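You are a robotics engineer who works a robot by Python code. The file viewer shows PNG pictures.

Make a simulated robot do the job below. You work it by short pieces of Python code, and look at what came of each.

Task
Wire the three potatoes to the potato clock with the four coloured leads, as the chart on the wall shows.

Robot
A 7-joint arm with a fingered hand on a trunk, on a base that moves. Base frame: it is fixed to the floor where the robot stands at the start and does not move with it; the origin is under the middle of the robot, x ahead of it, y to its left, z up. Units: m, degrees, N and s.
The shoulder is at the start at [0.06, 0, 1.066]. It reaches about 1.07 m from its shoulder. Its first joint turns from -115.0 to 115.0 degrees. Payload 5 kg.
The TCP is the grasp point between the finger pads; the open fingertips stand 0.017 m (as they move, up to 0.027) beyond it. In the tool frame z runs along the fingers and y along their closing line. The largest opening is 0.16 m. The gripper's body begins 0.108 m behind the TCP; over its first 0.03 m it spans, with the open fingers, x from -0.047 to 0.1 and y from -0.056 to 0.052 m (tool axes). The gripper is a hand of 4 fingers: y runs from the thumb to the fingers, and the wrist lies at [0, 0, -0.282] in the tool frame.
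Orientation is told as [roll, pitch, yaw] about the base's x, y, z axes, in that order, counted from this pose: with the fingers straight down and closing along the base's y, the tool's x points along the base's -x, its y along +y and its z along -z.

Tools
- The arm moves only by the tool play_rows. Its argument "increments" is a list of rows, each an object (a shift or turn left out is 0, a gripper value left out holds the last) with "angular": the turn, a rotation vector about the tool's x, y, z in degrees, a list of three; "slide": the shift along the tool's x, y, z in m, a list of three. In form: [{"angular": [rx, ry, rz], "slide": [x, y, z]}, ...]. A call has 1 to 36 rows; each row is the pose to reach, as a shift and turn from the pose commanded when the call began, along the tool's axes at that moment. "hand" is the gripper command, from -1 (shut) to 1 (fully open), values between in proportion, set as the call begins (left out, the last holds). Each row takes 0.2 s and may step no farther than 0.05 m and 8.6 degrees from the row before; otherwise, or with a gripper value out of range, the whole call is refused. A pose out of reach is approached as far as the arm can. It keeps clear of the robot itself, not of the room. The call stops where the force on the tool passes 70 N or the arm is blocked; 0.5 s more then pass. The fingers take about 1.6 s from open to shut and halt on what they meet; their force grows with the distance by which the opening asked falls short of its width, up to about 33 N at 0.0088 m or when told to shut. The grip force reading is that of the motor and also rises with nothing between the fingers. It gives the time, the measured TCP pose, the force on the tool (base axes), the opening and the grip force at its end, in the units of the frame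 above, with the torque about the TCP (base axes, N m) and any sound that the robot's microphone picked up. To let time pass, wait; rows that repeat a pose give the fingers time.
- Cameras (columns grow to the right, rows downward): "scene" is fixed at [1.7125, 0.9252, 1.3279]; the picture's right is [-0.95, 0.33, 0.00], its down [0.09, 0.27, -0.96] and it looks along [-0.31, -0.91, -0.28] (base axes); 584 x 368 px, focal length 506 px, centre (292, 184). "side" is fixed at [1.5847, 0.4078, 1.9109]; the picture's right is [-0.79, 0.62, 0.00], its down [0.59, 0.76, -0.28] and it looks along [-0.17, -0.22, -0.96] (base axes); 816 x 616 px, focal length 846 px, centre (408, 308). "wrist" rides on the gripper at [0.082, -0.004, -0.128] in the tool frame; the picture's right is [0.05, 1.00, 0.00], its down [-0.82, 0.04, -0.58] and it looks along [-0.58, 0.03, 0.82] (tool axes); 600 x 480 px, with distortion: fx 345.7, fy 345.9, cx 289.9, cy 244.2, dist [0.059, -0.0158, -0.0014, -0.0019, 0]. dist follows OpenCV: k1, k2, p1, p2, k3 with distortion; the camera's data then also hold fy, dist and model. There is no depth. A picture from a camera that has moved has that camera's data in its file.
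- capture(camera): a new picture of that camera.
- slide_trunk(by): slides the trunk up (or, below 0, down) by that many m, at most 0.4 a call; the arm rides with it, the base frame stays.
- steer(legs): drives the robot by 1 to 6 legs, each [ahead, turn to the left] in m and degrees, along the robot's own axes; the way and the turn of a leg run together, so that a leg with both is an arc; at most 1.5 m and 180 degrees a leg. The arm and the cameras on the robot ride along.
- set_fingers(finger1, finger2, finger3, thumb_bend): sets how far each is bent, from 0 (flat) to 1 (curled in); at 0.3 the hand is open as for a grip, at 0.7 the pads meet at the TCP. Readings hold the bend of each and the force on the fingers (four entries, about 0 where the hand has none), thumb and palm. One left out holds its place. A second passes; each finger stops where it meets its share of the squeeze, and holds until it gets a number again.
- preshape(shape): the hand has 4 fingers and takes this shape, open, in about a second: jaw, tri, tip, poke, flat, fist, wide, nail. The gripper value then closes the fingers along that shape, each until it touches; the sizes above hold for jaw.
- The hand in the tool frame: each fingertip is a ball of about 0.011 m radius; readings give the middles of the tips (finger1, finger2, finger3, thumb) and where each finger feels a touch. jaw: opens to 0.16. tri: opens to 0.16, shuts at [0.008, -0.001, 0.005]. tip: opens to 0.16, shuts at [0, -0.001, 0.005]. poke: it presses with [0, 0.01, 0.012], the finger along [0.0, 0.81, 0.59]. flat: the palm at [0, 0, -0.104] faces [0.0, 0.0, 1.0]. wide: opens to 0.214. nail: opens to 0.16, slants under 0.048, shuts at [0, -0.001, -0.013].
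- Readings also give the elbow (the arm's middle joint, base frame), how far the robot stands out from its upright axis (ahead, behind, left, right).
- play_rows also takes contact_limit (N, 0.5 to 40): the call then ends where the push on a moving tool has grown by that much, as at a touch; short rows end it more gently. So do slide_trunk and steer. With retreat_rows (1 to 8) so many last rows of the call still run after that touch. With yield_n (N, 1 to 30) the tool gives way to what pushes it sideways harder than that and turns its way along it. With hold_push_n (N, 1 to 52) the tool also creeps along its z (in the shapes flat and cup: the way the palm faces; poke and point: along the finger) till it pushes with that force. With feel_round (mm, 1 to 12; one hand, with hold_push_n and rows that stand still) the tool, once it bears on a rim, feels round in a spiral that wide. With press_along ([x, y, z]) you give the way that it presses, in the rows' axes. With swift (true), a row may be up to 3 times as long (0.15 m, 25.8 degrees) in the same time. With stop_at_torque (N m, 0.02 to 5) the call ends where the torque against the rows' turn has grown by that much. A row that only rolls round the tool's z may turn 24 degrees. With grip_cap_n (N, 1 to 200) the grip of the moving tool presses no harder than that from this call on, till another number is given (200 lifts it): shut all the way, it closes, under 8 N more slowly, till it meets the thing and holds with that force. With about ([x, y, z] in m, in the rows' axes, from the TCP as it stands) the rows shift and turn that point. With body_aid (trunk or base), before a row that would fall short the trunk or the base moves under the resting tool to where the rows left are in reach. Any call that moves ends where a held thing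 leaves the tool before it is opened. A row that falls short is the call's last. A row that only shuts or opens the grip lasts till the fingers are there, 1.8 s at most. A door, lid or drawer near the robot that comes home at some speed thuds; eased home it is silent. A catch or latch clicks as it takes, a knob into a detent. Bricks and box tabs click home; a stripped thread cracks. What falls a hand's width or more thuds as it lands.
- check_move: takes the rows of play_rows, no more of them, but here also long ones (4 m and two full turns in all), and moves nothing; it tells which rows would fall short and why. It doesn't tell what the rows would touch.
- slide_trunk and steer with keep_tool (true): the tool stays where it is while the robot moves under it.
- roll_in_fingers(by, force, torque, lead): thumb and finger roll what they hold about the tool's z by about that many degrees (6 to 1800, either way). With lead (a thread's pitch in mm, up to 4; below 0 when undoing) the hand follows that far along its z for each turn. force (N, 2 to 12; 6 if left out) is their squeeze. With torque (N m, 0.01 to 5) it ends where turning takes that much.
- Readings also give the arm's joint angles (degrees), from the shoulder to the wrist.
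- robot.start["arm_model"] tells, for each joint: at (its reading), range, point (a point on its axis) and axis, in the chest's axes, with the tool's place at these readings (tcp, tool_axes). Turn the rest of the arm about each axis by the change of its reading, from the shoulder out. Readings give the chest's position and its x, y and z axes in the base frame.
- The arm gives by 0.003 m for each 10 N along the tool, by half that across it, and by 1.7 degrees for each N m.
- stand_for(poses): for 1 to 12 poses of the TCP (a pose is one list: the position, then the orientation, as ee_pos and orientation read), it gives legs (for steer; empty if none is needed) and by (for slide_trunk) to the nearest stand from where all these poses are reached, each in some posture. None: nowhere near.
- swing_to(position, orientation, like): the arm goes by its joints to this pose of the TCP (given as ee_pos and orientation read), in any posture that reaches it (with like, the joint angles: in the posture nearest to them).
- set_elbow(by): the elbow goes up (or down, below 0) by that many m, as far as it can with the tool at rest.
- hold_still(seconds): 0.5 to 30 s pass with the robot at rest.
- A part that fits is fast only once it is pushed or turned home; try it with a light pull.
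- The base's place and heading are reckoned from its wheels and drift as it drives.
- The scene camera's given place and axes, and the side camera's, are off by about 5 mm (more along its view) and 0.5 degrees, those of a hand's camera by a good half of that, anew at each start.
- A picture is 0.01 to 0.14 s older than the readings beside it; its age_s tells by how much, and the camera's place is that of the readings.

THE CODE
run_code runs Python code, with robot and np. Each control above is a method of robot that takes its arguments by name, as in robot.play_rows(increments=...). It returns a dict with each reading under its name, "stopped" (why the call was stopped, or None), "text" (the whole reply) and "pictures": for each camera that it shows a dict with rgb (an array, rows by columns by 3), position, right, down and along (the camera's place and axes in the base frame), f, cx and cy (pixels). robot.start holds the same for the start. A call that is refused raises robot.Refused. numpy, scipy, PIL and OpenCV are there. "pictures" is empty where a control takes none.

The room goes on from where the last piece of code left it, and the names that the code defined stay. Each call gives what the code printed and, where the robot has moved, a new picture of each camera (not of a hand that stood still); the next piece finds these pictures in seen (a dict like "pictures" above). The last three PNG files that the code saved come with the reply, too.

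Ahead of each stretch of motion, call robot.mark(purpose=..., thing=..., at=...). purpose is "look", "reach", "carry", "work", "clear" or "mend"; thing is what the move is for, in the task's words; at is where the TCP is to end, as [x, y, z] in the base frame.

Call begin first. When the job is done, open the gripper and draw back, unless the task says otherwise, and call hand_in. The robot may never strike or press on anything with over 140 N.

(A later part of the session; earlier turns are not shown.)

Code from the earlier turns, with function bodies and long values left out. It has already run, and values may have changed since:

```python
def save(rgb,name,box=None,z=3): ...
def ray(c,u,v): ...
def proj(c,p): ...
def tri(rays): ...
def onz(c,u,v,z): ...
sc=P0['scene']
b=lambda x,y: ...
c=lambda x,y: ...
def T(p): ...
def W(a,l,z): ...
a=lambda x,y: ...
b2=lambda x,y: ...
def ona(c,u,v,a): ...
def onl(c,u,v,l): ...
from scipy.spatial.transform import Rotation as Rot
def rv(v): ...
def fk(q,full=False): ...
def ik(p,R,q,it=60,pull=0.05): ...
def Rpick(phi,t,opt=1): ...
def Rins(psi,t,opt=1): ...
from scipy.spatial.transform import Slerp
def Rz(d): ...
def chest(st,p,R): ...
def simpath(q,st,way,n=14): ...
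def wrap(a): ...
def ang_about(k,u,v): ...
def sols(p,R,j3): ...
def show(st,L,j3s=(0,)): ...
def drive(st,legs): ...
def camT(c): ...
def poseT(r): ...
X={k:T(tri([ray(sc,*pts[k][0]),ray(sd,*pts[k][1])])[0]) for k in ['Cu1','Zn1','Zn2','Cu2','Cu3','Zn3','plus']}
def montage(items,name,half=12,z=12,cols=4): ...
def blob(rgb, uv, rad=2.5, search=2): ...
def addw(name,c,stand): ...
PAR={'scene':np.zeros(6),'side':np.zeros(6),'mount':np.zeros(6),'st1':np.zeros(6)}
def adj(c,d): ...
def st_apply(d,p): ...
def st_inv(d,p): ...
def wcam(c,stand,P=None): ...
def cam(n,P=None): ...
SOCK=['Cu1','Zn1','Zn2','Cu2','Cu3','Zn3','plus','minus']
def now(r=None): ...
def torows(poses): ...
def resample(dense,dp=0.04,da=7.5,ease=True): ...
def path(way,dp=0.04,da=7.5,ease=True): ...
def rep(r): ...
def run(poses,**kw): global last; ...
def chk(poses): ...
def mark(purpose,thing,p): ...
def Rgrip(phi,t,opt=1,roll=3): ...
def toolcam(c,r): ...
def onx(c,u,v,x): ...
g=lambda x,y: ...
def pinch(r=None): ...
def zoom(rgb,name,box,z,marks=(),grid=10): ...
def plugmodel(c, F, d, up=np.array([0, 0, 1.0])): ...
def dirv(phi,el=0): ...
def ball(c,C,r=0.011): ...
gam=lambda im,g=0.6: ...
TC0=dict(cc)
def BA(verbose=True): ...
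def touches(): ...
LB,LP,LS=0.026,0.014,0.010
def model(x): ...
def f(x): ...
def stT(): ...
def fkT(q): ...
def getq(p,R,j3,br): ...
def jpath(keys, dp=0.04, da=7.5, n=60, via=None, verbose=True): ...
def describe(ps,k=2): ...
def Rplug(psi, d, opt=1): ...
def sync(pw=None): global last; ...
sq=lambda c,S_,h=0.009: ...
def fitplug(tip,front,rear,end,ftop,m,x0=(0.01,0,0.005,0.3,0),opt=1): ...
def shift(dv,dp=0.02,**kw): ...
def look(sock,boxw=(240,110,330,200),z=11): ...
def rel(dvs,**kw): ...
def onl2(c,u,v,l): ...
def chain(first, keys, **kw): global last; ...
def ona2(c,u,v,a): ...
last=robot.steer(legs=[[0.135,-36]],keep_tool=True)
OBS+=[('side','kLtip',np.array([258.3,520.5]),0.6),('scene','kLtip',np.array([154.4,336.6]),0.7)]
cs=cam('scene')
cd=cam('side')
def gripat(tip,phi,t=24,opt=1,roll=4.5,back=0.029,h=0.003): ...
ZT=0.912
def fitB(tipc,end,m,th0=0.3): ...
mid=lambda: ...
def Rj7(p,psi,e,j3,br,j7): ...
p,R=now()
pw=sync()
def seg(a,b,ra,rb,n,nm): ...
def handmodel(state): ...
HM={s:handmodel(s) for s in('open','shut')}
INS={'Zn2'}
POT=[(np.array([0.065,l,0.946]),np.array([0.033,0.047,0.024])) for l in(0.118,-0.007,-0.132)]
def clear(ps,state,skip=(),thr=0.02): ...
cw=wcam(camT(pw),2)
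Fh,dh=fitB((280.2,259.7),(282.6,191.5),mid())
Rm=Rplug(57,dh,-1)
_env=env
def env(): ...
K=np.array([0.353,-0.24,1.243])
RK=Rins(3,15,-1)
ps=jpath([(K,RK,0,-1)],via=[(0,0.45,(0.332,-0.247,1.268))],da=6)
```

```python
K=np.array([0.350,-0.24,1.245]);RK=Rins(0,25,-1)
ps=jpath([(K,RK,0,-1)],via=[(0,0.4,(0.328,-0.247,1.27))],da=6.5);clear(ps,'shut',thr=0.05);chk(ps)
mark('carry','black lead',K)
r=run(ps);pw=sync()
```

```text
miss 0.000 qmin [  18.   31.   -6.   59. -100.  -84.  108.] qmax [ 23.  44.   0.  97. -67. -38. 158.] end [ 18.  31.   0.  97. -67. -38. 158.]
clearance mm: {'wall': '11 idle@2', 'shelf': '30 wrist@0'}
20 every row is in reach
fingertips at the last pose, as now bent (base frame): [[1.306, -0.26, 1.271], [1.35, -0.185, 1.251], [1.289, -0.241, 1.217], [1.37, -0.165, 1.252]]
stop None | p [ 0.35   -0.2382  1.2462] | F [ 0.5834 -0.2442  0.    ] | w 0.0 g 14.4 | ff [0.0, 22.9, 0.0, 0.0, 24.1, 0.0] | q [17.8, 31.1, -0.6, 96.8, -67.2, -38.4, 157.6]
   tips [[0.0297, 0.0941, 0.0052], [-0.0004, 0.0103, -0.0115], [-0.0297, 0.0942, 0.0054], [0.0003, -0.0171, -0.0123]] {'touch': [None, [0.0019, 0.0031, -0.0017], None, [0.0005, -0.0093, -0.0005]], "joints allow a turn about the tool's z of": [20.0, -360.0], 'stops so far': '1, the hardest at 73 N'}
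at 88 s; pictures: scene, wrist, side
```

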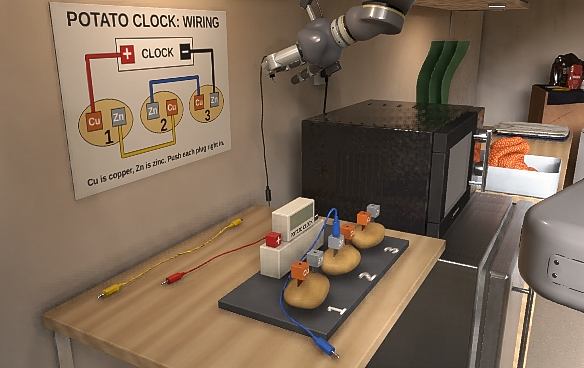

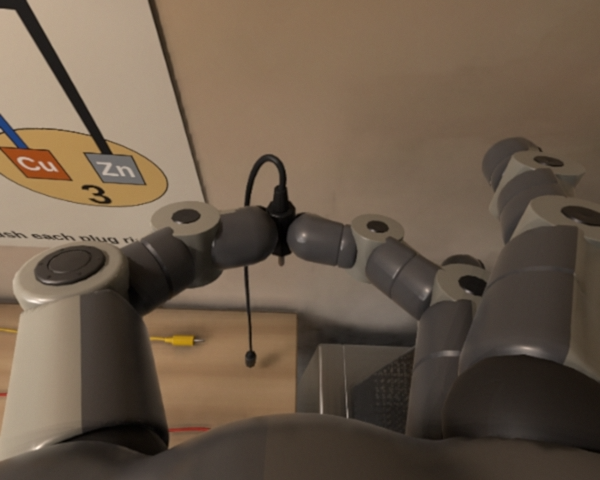

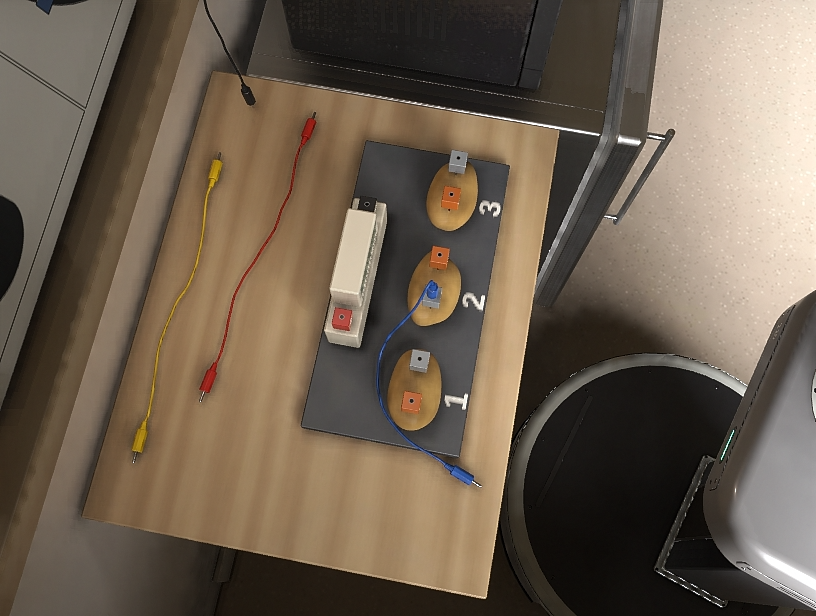

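```python
cw=wcam(camT(pw),2);pc_,e=tri([ray(cs,268,195),ray(cd,248.5,95),ray(cw,250.5,358)]);print(pc_,e,pc_-now()[0])
def lay(p0,R0_,tipp,hov,R1,drag=0.015,dp=0.025,n=40):
    # lower until the hanging plug's tip stands at tipp, then lead the cord over to hov
    off=tipp-(p0+[0,0,0]);L0=np.linalg.norm(p0-tipp);dense=[];v0=p0-tipp;v1=hov-tipp
    for s in np.linspace(0,1,n):
        v=(1-s)*v0/np.linalg.norm(v0)+s*v1/np.linalg.norm(v1);v/=np.linalg.norm(v)
        rr=(1-s)*np.linalg.norm(v0)+s*np.linalg.norm(v1)-0.015*min(1,s*8)*(1-s)**2+drag*np.sin(np.pi*s**3)
        dense.append((tipp+v*rr,Slerp([0,1],Rot.from_matrix([R0_,R1]))(s**1.3).as_matrix()))
    return dense
p,R=now();off=pc_-p
tipp=np.array([0.368,-0.238,ZT]);pL=tipp-off+[0,0,0.027]
Rm=Rplug(55,dh,-1);hov=X['minus']+[0,0,0.04]-Rm@(Fh+LP*dh)
ps=path([(pL+[0,0,0.003],R)],dp=0.012)+resample(lay(pL,R,tipp,hov,Rm,0.02),0.025)
describe(ps,2);clear(ps,'shut',thr=0.04);chk(ps);print(np.linalg.norm(hov-tipp))
```

```text
[ 0.3445 -0.2087  0.9639] [0.0011993482771446577, 0.002540724959104687, 0.0022471956810349728] [-0.0063  0.0287 -0.2817]
[ 0.353 -0.24   1.244] z [ 0.91  0.   -0.42] x [0.42 0.   0.91] low idle 1.206 cam 1.380
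[ 0.363 -0.252  1.235] z [ 0.91  0.   -0.42] x [0.42 0.   0.91] low idle 1.197 cam 1.371
[ 0.372 -0.264  1.226] z [ 0.91  0.   -0.42] x [0.42 0.   0.91] low idle 1.188 cam 1.362
[ 0.368 -0.261  1.218] z [ 0.91  0.01 -0.42] x [0.42 0.01 0.91] low idle 1.180 cam 1.354
[ 0.337 -0.235  1.209] z [ 0.91  0.09 -0.41] x [0.41 0.04 0.91] low idle 1.170 cam 1.345
[ 0.3   -0.203  1.205] z [ 0.9  0.2 -0.4] x [0.39 0.07 0.92] low idle 1.165 cam 1.339
[ 0.263 -0.172  1.194] z [ 0.87  0.32 -0.38] x [0.36 0.11 0.93] low idle 1.153 cam 1.327
[ 0.228 -0.141  1.177] z [ 0.83  0.43 -0.36] x [0.33 0.14 0.93] low idle 1.136 cam 1.309
[ 0.195 -0.113  1.153] z [ 0.77  0.55 -0.33] x [0.28 0.18 0.94] low idle 1.112 cam 1.284
[ 0.17  -0.089  1.119] z [ 0.68  0.67 -0.31] x [0.23 0.2  0.95] low idle 1.077 cam 1.247
[ 0.163 -0.08   1.079] z [ 0.57  0.77 -0.29] x [0.18 0.22 0.96] low idle 1.038 cam 1.206
clearance mm: {'wall': '17 idle@5', 'microwave': '28 wrist@21', 'display': '37 thumb@21'}
22 every row is in reach
fingertips at the last pose, as now bent (base frame): [[1.384, -0.033, 1.098], [1.351, 0.048, 1.074], [1.366, -0.034, 1.04], [1.347, 0.075, 1.074]]
0.3034700908727399
at 90 s; pictures: scene, wrist, side
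```

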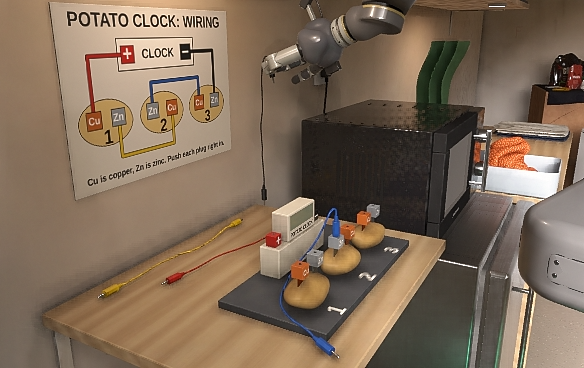

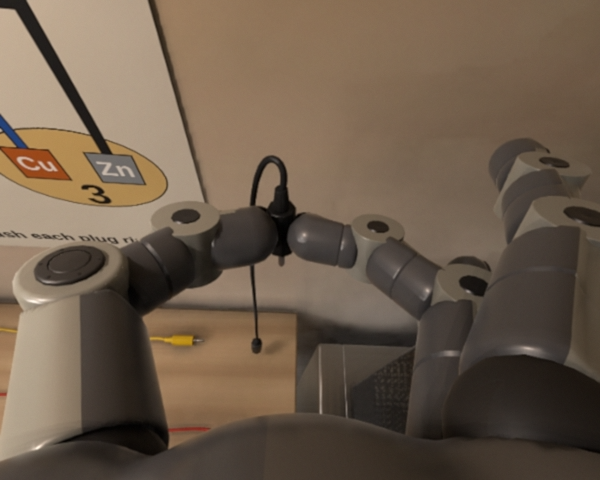

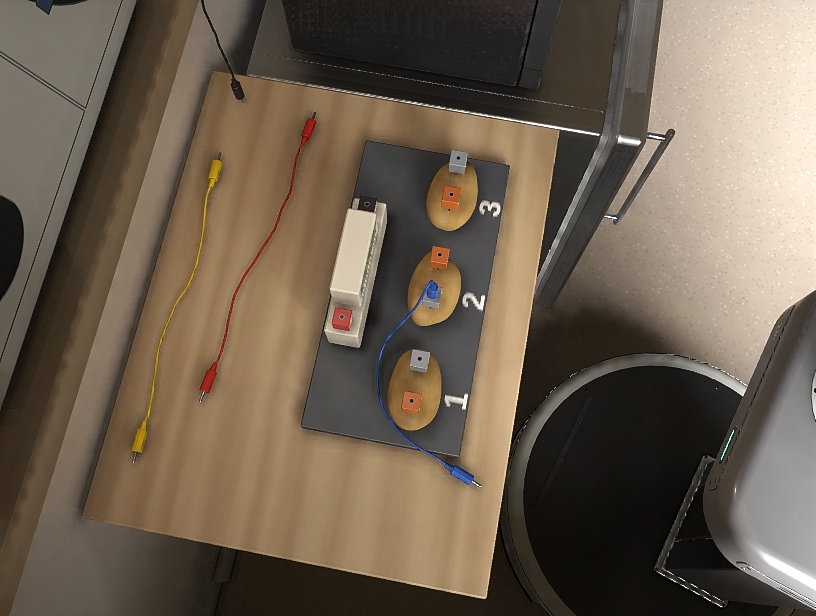

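```python
p,R=now();off=np.array([0.002,0.024,-0.282])
pL=tipp-off+[0,0,0.027];pL2=pL+[-0.003,0.002,-0.008]
ps=path([(pL+[0,0,0.004],R),(pL2,R)],dp=0.012)+resample(lay(pL2,R,tipp,hov,Rm,0.022),0.025)
clear(ps,'shut',thr=0.04)
mark('carry','black lead to the minus socket of the clock',hov-[0,0,0.054])
r=run(ps)
pw=sync();cw=wcam(camT(pw),2);p,R=now()
print(proj(cw,X['minus']),p+R@(Fh+LP*dh)-X['minus'])
zoom(gam(pw['rgb'],0.7),'a.png',(220,140,380,400),4,plugmodel(cw,p+R@Fh,R@dh,R[:,2])+[proj(cw,X['minus']),sq(cw,X['minus'])])
```

```text
clearance mm: {'wall': '26 idle@4', 'microwave': '28 wrist@22', 'display': '37 thumb@22'}
stop None | p [ 0.1619 -0.0805  1.0712] | F [-0.3575  0.0468 -0.2   ] | w 0.0004 g 15.2 | ff [0.1, 13.3, 0.0, 0.1, 15.0, 0.1] | q [33.3, 51.0, 5.3, 101.3, -82.9, -93.0, 146.9]
   tips [[0.0301, 0.0919, 0.0055], [-0.0004, 0.0103, -0.0115], [-0.0306, 0.0924, 0.006], [0.0003, -0.0171, -0.0123]] {'touch': [None, [0.0002, 0.0028, -0.0028], None, [0.0009, -0.0086, -0.0021]], "joints allow a turn about the tool's z of": [20.0, -320.0], 'stops so far': '1, the hardest at 73 N'}
[284.5656 297.6534] [-0.0035  0.0009  0.0402]
at 96 s; pictures: scene, wrist, side, a.png
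```

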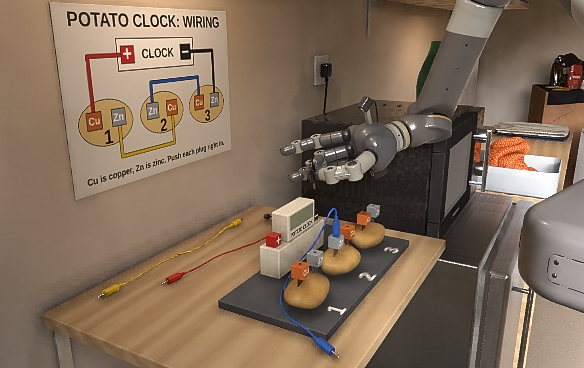

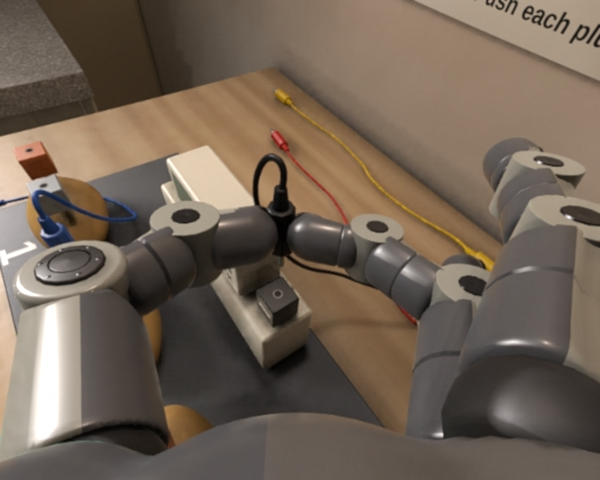

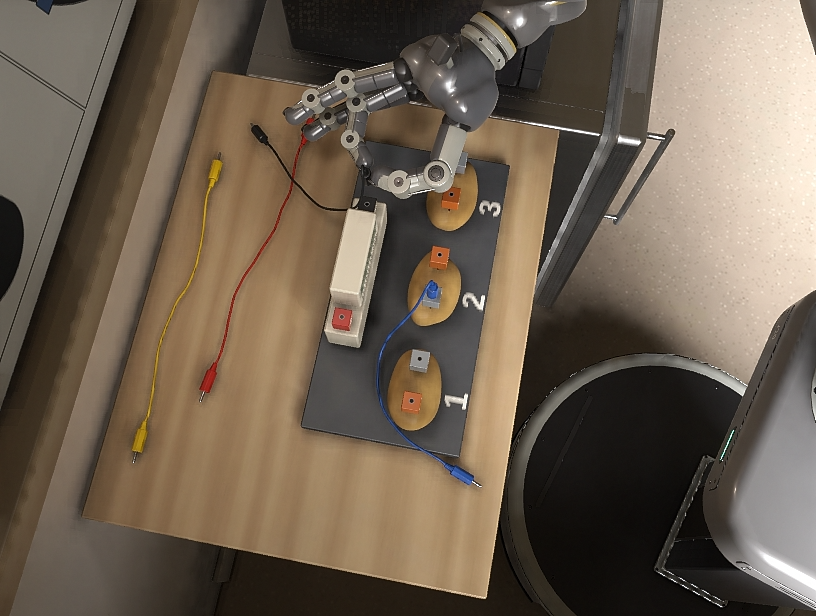

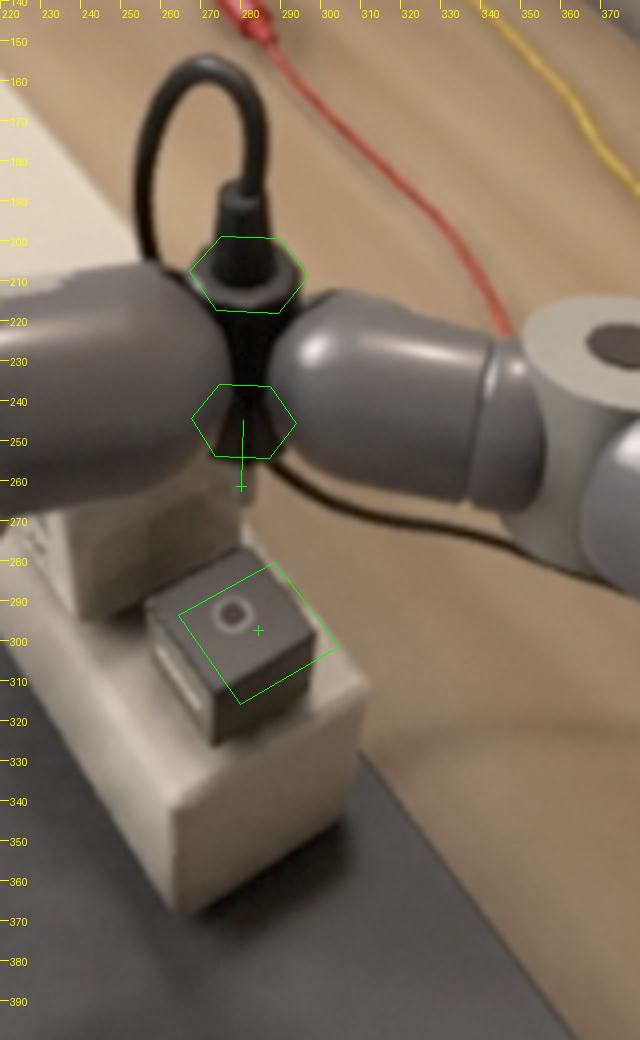

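```python
addw('w11',pw,2)
u1=blob(pw['rgb'],(29.5,150.5),3,2);u2=blob(pw['rgb'],(43,183),3,2);u3=blob(pw['rgb'],(278.1,293.6),3.5,1)
montage([(pw['rgb'],u1,'Cu1'),(pw['rgb'],u2,'Zn1'),(pw['rgb'],u3,'minus'),(pw['rgb'],np.array([277,68.]),'tBL')],'b.png',12,12)
zoom(gam(pw['rgb'],0.6),'a.png',(255,178,310,275),11,grid=5)
psn=robot.capture(camera='scene')['pictures']['scene'];p,R=now()
zoom(gam(psn['rgb'],0.6),'c.png',(295,150,345,225),14,[proj(cs,p+R@(Fh+LP*dh)),proj(cs,p+R@Fh),proj(cs,X['minus']),ball(cs,p+R@np.array(last['fingertips'][3]),0.0125)],5)
OBS+=[('w11','Cu1',u1,0.5),('w11','Zn1',u2,0.5),('w11','minus',u3,0.3)]
BA();cs=cam('scene');cd=cam('side');TC=adj(TC0,PAR['mount'])
```

```text
scene [-0.3 -2.9  3.4] [-0.54 -0.03  0.2 ]
side [ 1.1  0.7 -6.8] [ 0.25  0.07 -0.07]
mount [-0.9  1.4 -5.6] [-0.31 -0.05 -0.15]
st1 [ 3.5 10.7 -0. ] [-0.02 -0.   -0.49]
w1 [-0.4  0.2 -0.1] [-0.02 -0.05 -0.05]
w2 [ 0.  -0.2 -0. ] [ 0.03  0.   -0.01]
w3 [0.6 0.3 0.1] [-0.02  0.03  0.01]
w4 [-0.2  0.6  0.1] [-0.03 -0.01 -0.  ]
w6 [-0.8  0.2 -0.3] [-0.01 -0.05 -0.02]
w7 [ 1.5 -0.8 -0.2] [ 0.02  0.07 -0.01]
st2 [ 8.4 10.9 -0. ] [0.01 0.   0.06]
w8 [-0.2 -0.7 -0.8] [ 0.09 -0.02  0.02]
w9 [0.3 0.6 0.5] [-0.08  0.03  0.01]
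w11 [ 0.8  0.4 -0. ] [-0.01  0.06  0.04]
Cu1 [0.0645 0.1423 1.0003]
Cu2 [ 0.0647 -0.0309  1.0002]
Cu3 [ 0.0645 -0.1078  1.0001]
Zn1 [0.0646 0.0941 1.0003]
Zn2 [0.0646 0.0171 1.0003]
Zn3 [ 0.0645 -0.156   1.0002]
bL2 [-0.0275  0.21    0.9176]
bRtip [-0.032  -0.2452  0.9176]
boardBL [0.1884 0.1821 0.9237]
boardFL [0.0001 0.1817 0.9242]
boardFR [ 0.0003 -0.1968  0.9233]
clkTopBL [0.1747 0.0425 1.0294]
clkTopFL [0.1431 0.0416 1.0292]
clkTopFR [ 0.1441 -0.0556  1.0293]
kLend [0.2172 0.2473 0.9176]
kLtip [0.2133 0.2972 0.9181]
minus [ 0.1596 -0.0768  1.0006]
plus [0.1598 0.0631 1.0005]
tBL [0.4144 0.3309 0.911 ]
tBR [ 0.4146 -0.2644  0.9107]
tFL [-0.0571  0.3305  0.9105]
tabFR [-0.0563 -0.2665  0.9108]
at 96 s; pictures: b.png, a.png, c.png
```

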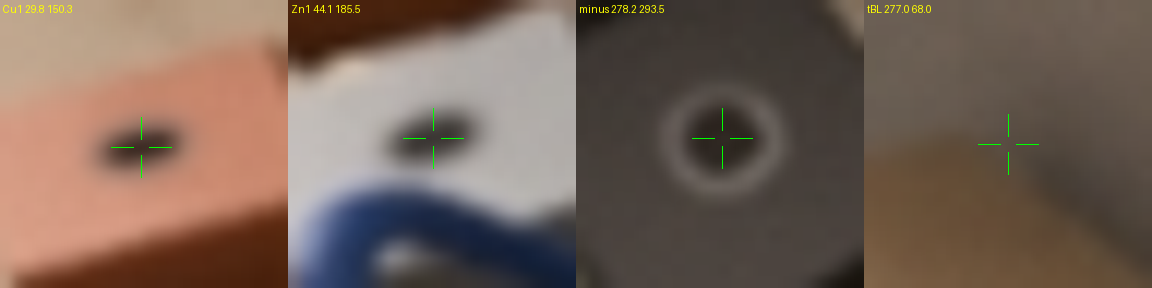

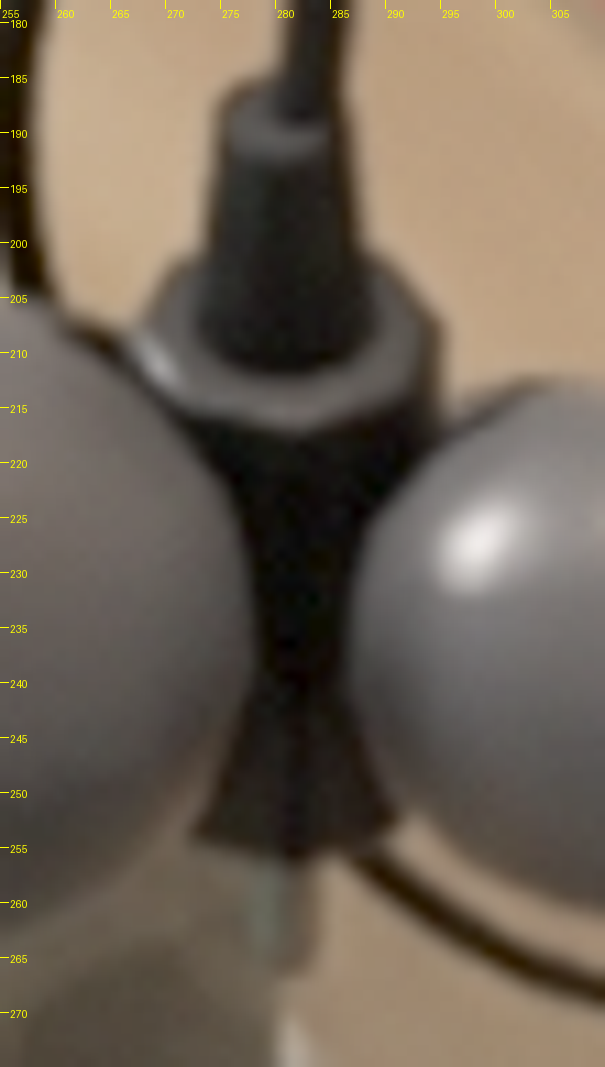

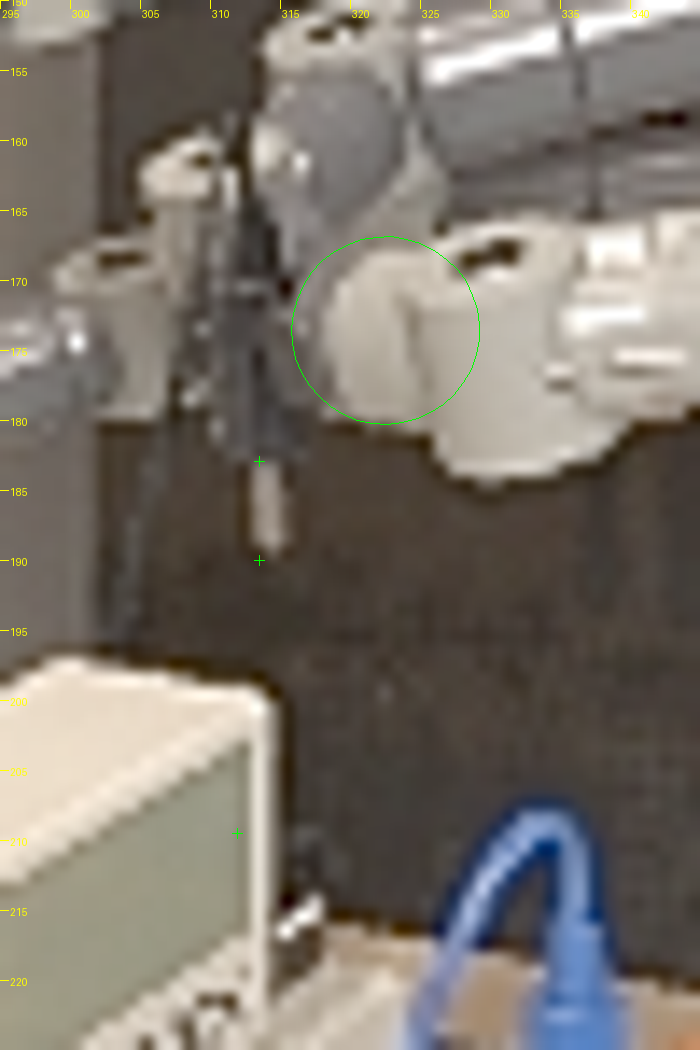

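```python
Fh,dh=fitB((280.5,263.1),(280.3,189),mid())
p,R=now();cw=cam('w11')
tw,e=tri([ray(cw,280.5,263.1),ray(cs,314.2,188.8)]);print('tip sphere rel hole',tw-X['minus'],e,'model',p+R@(Fh+(LP-0.00175)*dh)-X['minus'],'axis',R@dh)
for h in(54,57,60):
    R_=Rplug(h,dh,-1);print(h,end=' ');clear([(X['minus']-R_@Fh,R_)],'open')
```

```text
F [-0.0149 -0.0029  0.0011] d [-0.974   0.0343  0.2238] theta 12.9 [ 0.2 -0.   0.7 -0.5  0.2 -0.1  0.2  0. ]
tip sphere rel hole [-0.0023 -0.0045  0.0405] [0.00013789340339591738, 0.00013789340339581053] model [-0.0039 -0.0052  0.0431] axis [-0.0137 -0.0636 -0.9979]
54 clearance mm: {'Zn3': '-1 body@0', 'display': '5 thumb@0', 'minus': '11 f2@0', 'Cu3': '18 thumb@0'}
57 clearance mm: {'Zn3': '2 body@0', 'display': '6 thumb@0', 'minus': '11 f2@0', 'microwave': '14 wrist@0', 'Cu3': '17 thumb@0'}
60 clearance mm: {'Zn3': '6 body@0', 'microwave': '6 wrist@0', 'display': '7 thumb@0', 'minus': '11 f2@0', 'Cu3': '16 thumb@0'}
at 96 s; pictures: none, as the robot has not moved
```

```python
def fix(R,deg): return R@rv(np.array([0,np.radians(deg),0]))
Rm=Rplug(58,dh,-1)
for sg in(1,-1):
    if fix(Rm,2.5*sg)[2,2]<Rm[2,2]: Rm=fix(Rm,2.5*sg);break
print(Rm[:,2],Rm@dh)
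p,R=now();tipT=0.5*(R.T@(tw-p))+0.5*(Fh+(LP-0.00175)*dh+R.T@(np.c_[cw['right'],cw['down'],cw['along']]@PAR['w11'][:3]))
tgt=X['minus']+[0,0,0.004+0.00175]-Rm@tipT
ps=path([(tgt+[0,0,0.012],Rm),(tgt,Rm)],dp=0.02);clear(ps+[(tgt-[0,0,0.018],Rm)],'shut')
r=run(ps)
pw=sync();cw=wcam(camT(pw),2);p,R=now();psn=robot.capture(camera='scene')['pictures']['scene']
print(p-tgt,proj(cw,X['minus']))
zoom(gam(pw['rgb'],0.6),'a.png',(250,235,315,300),15,[proj(cw,X['minus'])],5)
zoom(gam(psn['rgb'],0.6),'c.png',(295,175,335,225),18,[proj(cs,p+R@tipT),proj(cs,X['minus'])],5)
```

```text
[ 0.5031  0.8223 -0.2661] [-0.0231 -0.037  -0.999 ]
clearance mm: {'display': '8 thumb@4', 'minus': '8 f2@4', 'Zn3': '9 body@4', 'microwave': '14 wrist@3'}
stop stopped in row 4: the arm was blocked; the commanded pose is now the measured one | p [ 0.1659 -0.0783  1.0562] | F [-0.0373 -0.4986 -0.4   ] | w 0.0004 g 17.3 | ff [0.1, 14.8, 0.1, 0.0, 16.4, 0.0] | q [32.9, 53.9, 5.8, 98.4, -83.9, -94.4, 148.2]
   tips [[0.0294, 0.094, 0.0054], [-0.0004, 0.0103, -0.0115], [-0.0302, 0.0941, 0.0048], [0.0003, -0.0171, -0.0123]] {'touch': [None, [0.0012, 0.003, -0.0019], None, [0.0015, -0.0088, -0.0014]], "joints allow a turn about the tool's z of": [20.0, -320.0], 'the wrist leant on something, up to 21 N': '', 'stops so far': '2, the hardest at 73 N', 'stopped in row 4': 'the arm was blocked; the commanded pose is now the measured one'}
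[ 0.0002 -0.0005  0.023 ] [280.5253 291.9402]
at 98 s; pictures: scene, wrist, side, a.png, c.png
```

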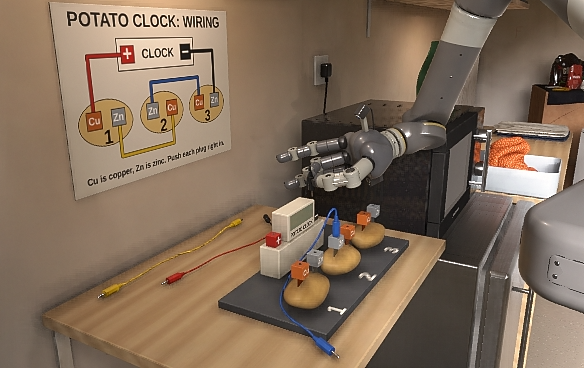

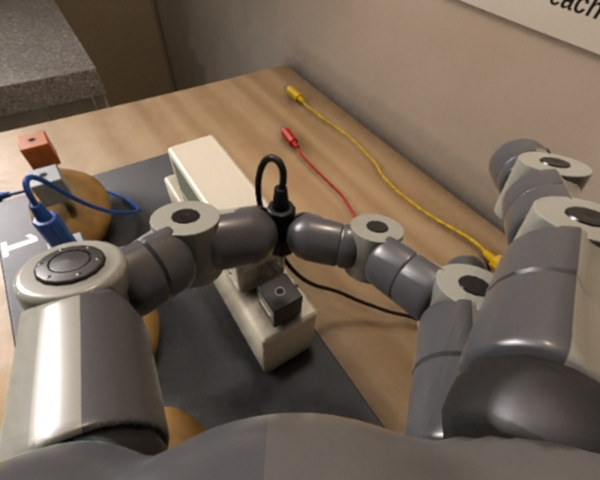

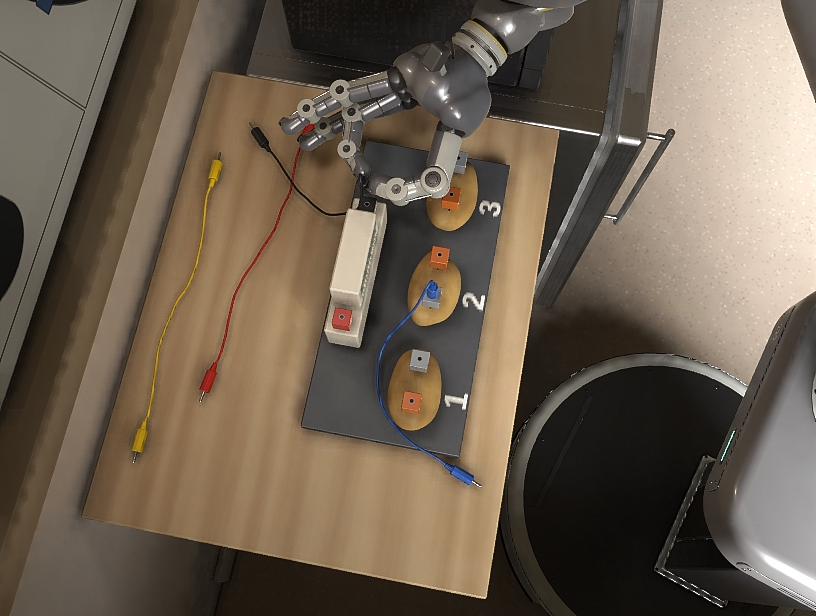

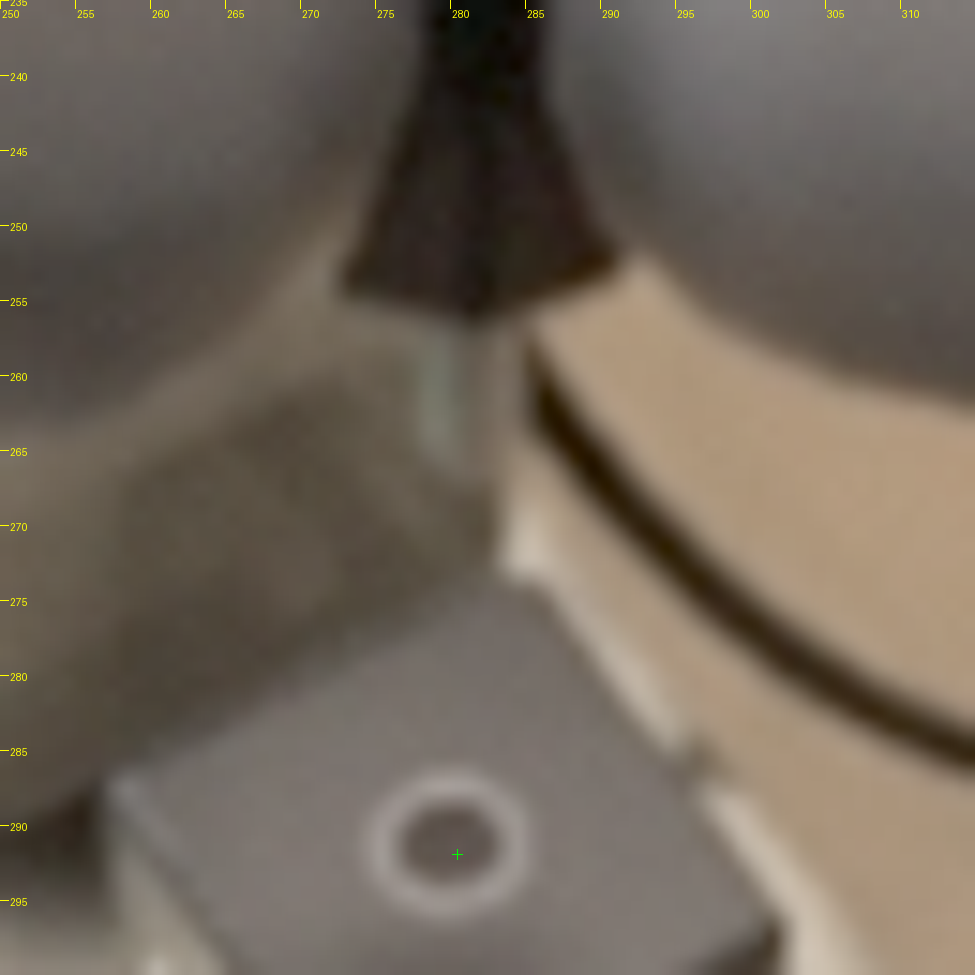

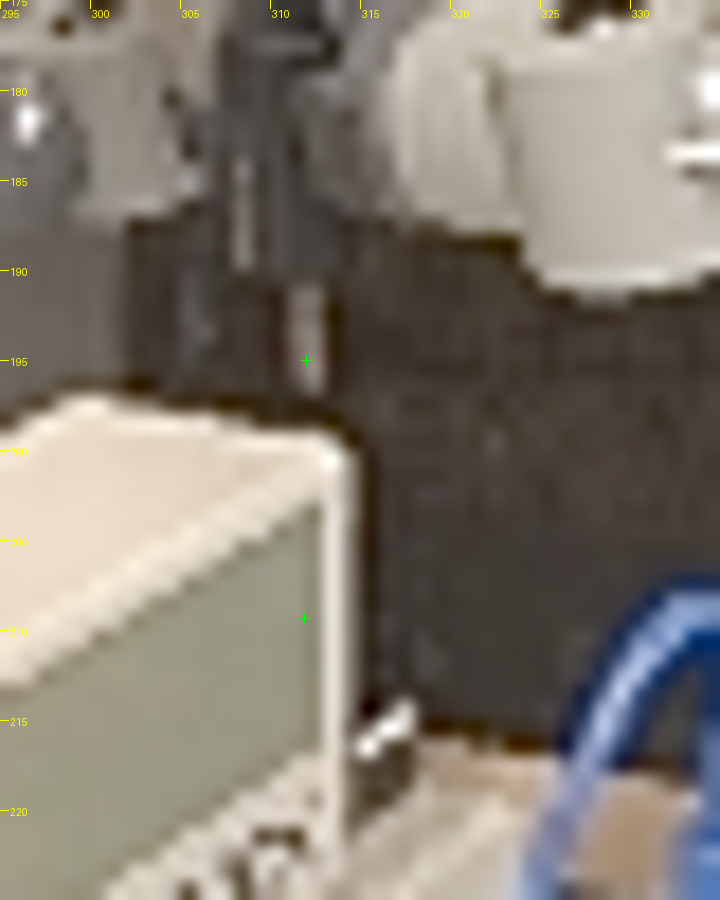

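```python
def arm(q=None):
    st=stT();_,_,P,A=fk(np.array(last['joint angles']) if q is None else q,True);Rb=Rz(st[3]);return P@Rb.T+st[:3],A@Rb.T
P,A=arm();wc=P[5];print(wc,A[4],A[5],A[6])
def axes(c): return [np.array([proj(c,wc),proj(c,wc-0.1*A[4])]),np.array([proj(c,wc-0.06*A[5]),proj(c,wc+0.06*A[5])]),proj(c,wc+0.06*A[5]),np.array([proj(c,wc),proj(c,wc+0.1*A[6])]),ball(c,wc,0.056)]
mw=lambda c:np.array([proj(c,np.array(v)) for v in[(0.35,-0.378,1.114),(-0.015,-0.378,1.114),(-0.015,-0.378,0.85)]])
zoom(gam(psn['rgb'],0.7),'a.png',(340,70,480,200),8,axes(cs)+[mw(cs)])
psd=robot.capture(camera='side')['pictures']['side']
zoom(gam(psd['rgb'],0.7),'b.png',(380,0,640,150),5,axes(cd)+[mw(cd)])
zoom(gam(sc['rgb'],0.7),'c.png',(290,85,500,260),6,[mw(cs)])
```

```text
[ 0.0195 -0.3068  1.1326] [ 0.372  -0.2914 -0.8813] [-0.2437  0.4951 -0.834 ] [ 0.5174  0.8124 -0.2687]
at 98 s; pictures: a.png, b.png, c.png
```

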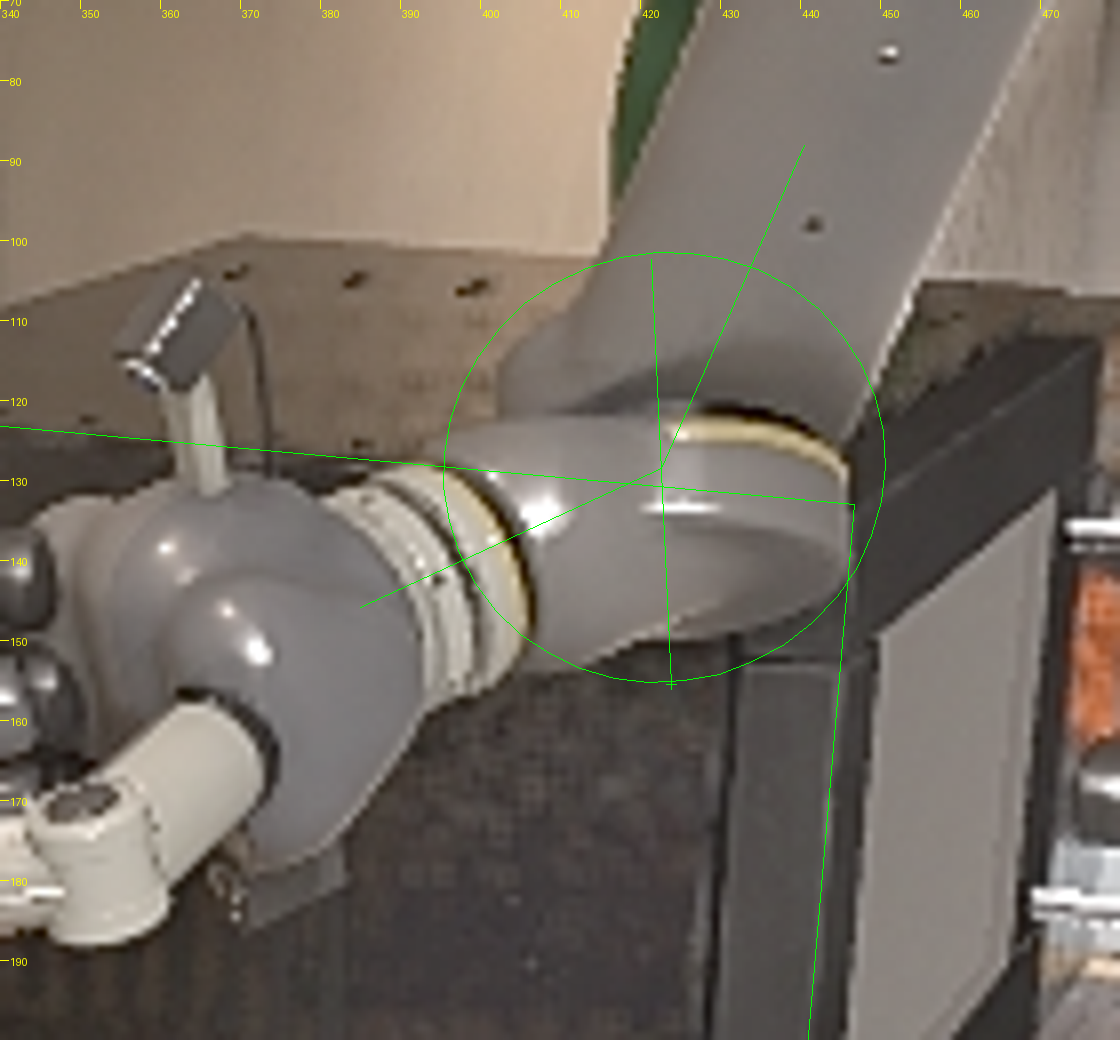

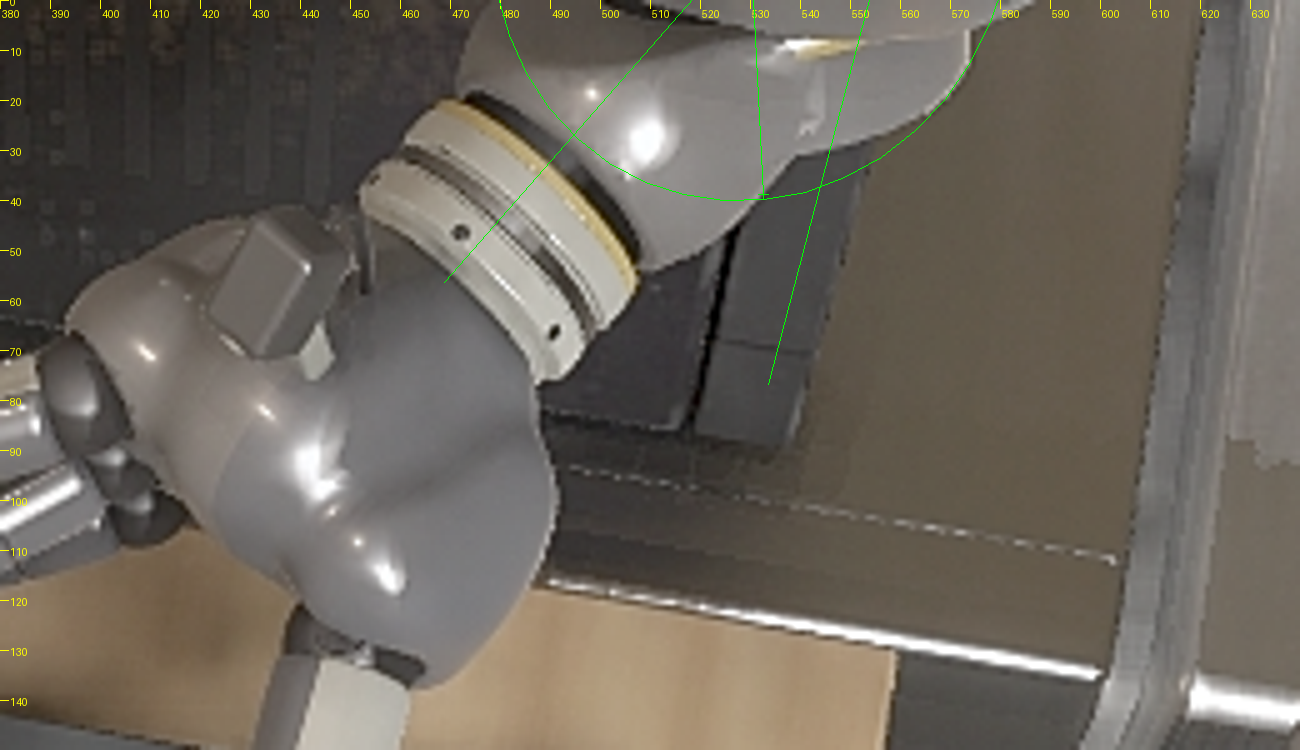

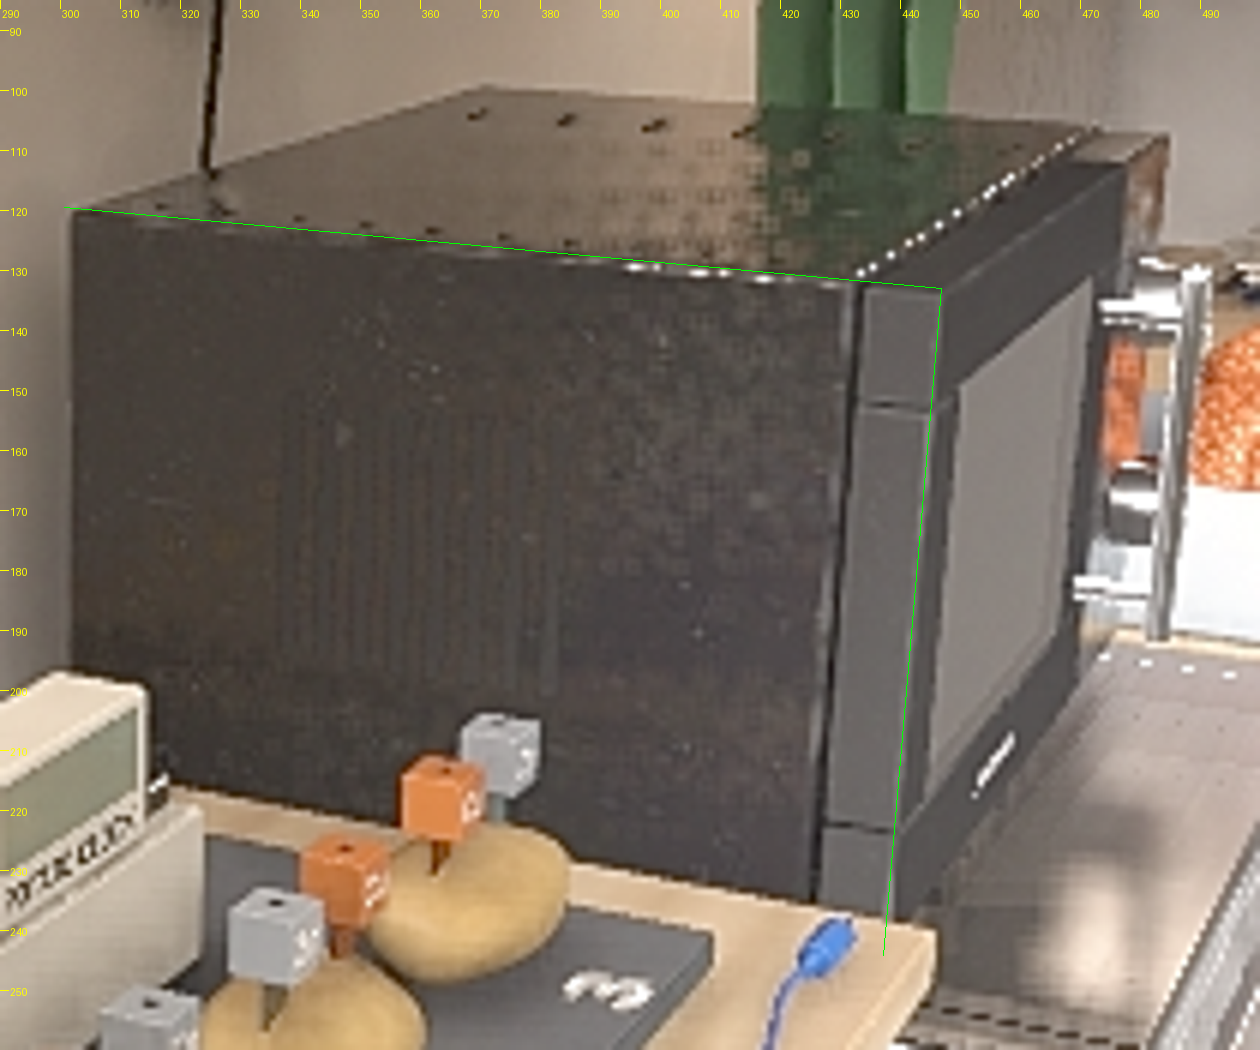

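```python
print(tri([ray(cs,439,223.3),ray(cd,542.5,70.7)]),tri([ray(cs,427.3,222),ray(cd,524.5,68.5)]))
def env():
    B=_env();B['shelf']=((0.19,-3,1.53),(0.5,0.6,1.65));B['microwave']=((-0.025,-0.9,0.8),(0.35,-0.35,1.12));return B
clear([now()],'shut')
def Rseat(h,extra,opt):
    R=Rplug(h,dh,opt)
    return min((fix(R,extra*s) for s in(1,-1)),key=lambda M:M[2,2])
for h in(47,50,53):
    R_=Rseat(h,3,-1);print(h,end=' ');clear([(X['minus']-R_@Fh,R_)],'shut')
addw('w12',pw,2);cw=wcam(camT(pw),2);p,R=now()
print('hole by this view',onz(cw,279.9,291.3,X['minus'][2])-X['minus'])
tw,e=tri([ray(cw,280.7,263.2),ray(cs,312.1,195.9)]);print(tw-X['minus'],e,R.T@(tw-p),tipT)
```

```text
(array([-0.0218, -0.3484,  0.914 ]), [0.00034855890609673335, 0.000348558906096761]) (array([ 0.0034, -0.3475,  0.9129]), [0.0012609974544741827, 0.0012609974544742952])
clearance mm: {'microwave': '-9 wrist@0'}
47 clearance mm: {'Zn3': '1 body@0', 'display': '5 thumb@0', 'minus': '8 f2@0', 'microwave': '17 wrist@0'}
50 clearance mm: {'Zn3': '2 body@0', 'display': '6 thumb@0', 'minus': '7 f2@0', 'microwave': '8 wrist@0'}
53 clearance mm: {'microwave': '-1 wrist@0', 'Zn3': '4 body@0', 'display': '7 thumb@0', 'minus': '7 f2@0'}
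hole by this view [-0.0001  0.0006  0.    ]
[-0.0001  0.0005  0.0276] [0.00030663982487107774, 0.0003066398248710856] [-0.0289 -0.0027  0.0059] [-0.028  -0.0016  0.0048]
at 98 s; pictures: none, as the robot has not moved
```

```python
tipT=np.array([-0.0286,-0.0024,0.0055]);Rm=Rseat(51,3,-1)
Hm=X['minus']+[-0.0001,0.0005,0]
tgt=Hm+[0,0,0.004+0.00175]-Rm@tipT
ps=path([(tgt+[0,0,0.023],Rm),(tgt,Rm)],dp=0.012,da=4)
mark('mend','black plug over the minus socket',tgt)
r=run(ps)
pw=sync();cw=wcam(camT(pw),2);p,R=now();psn=robot.capture(camera='scene')['pictures']['scene']
print(p-tgt,proj(cw,Hm),proj(cw,p+R@tipT))
zoom(gam(pw['rgb'],0.6),'a.png',(250,235,315,300),15,[proj(cw,Hm)],5)
```

```text
stop None | p [ 0.1662 -0.0773  1.0352] | F [-0.8561  0.0841 -0.6   ] | w 0.0003 g 14.8 | ff [0.0, 14.2, 0.0, 0.1, 15.6, 0.0] | q [33.2, 54.7, 5.2, 102.5, -80.1, -89.8, 142.4]
   tips [[0.0294, 0.094, 0.0054], [-0.0004, 0.0103, -0.0115], [-0.0302, 0.0941, 0.0048], [0.0003, -0.0171, -0.0123]] {'touch': [None, [0.0008, 0.0029, -0.0027], None, [0.0006, -0.009, -0.001]], "joints allow a turn about the tool's z of": [30.0, -360.0], 'the wrist leant on something, up to 6 N': '', 'stops so far': '2, the hardest at 73 N'}
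[-0.0001  0.     -0.002 ] [280.8604 267.8584] [280.8114 263.6614]
at 99 s; pictures: scene, wrist, side, a.png
```

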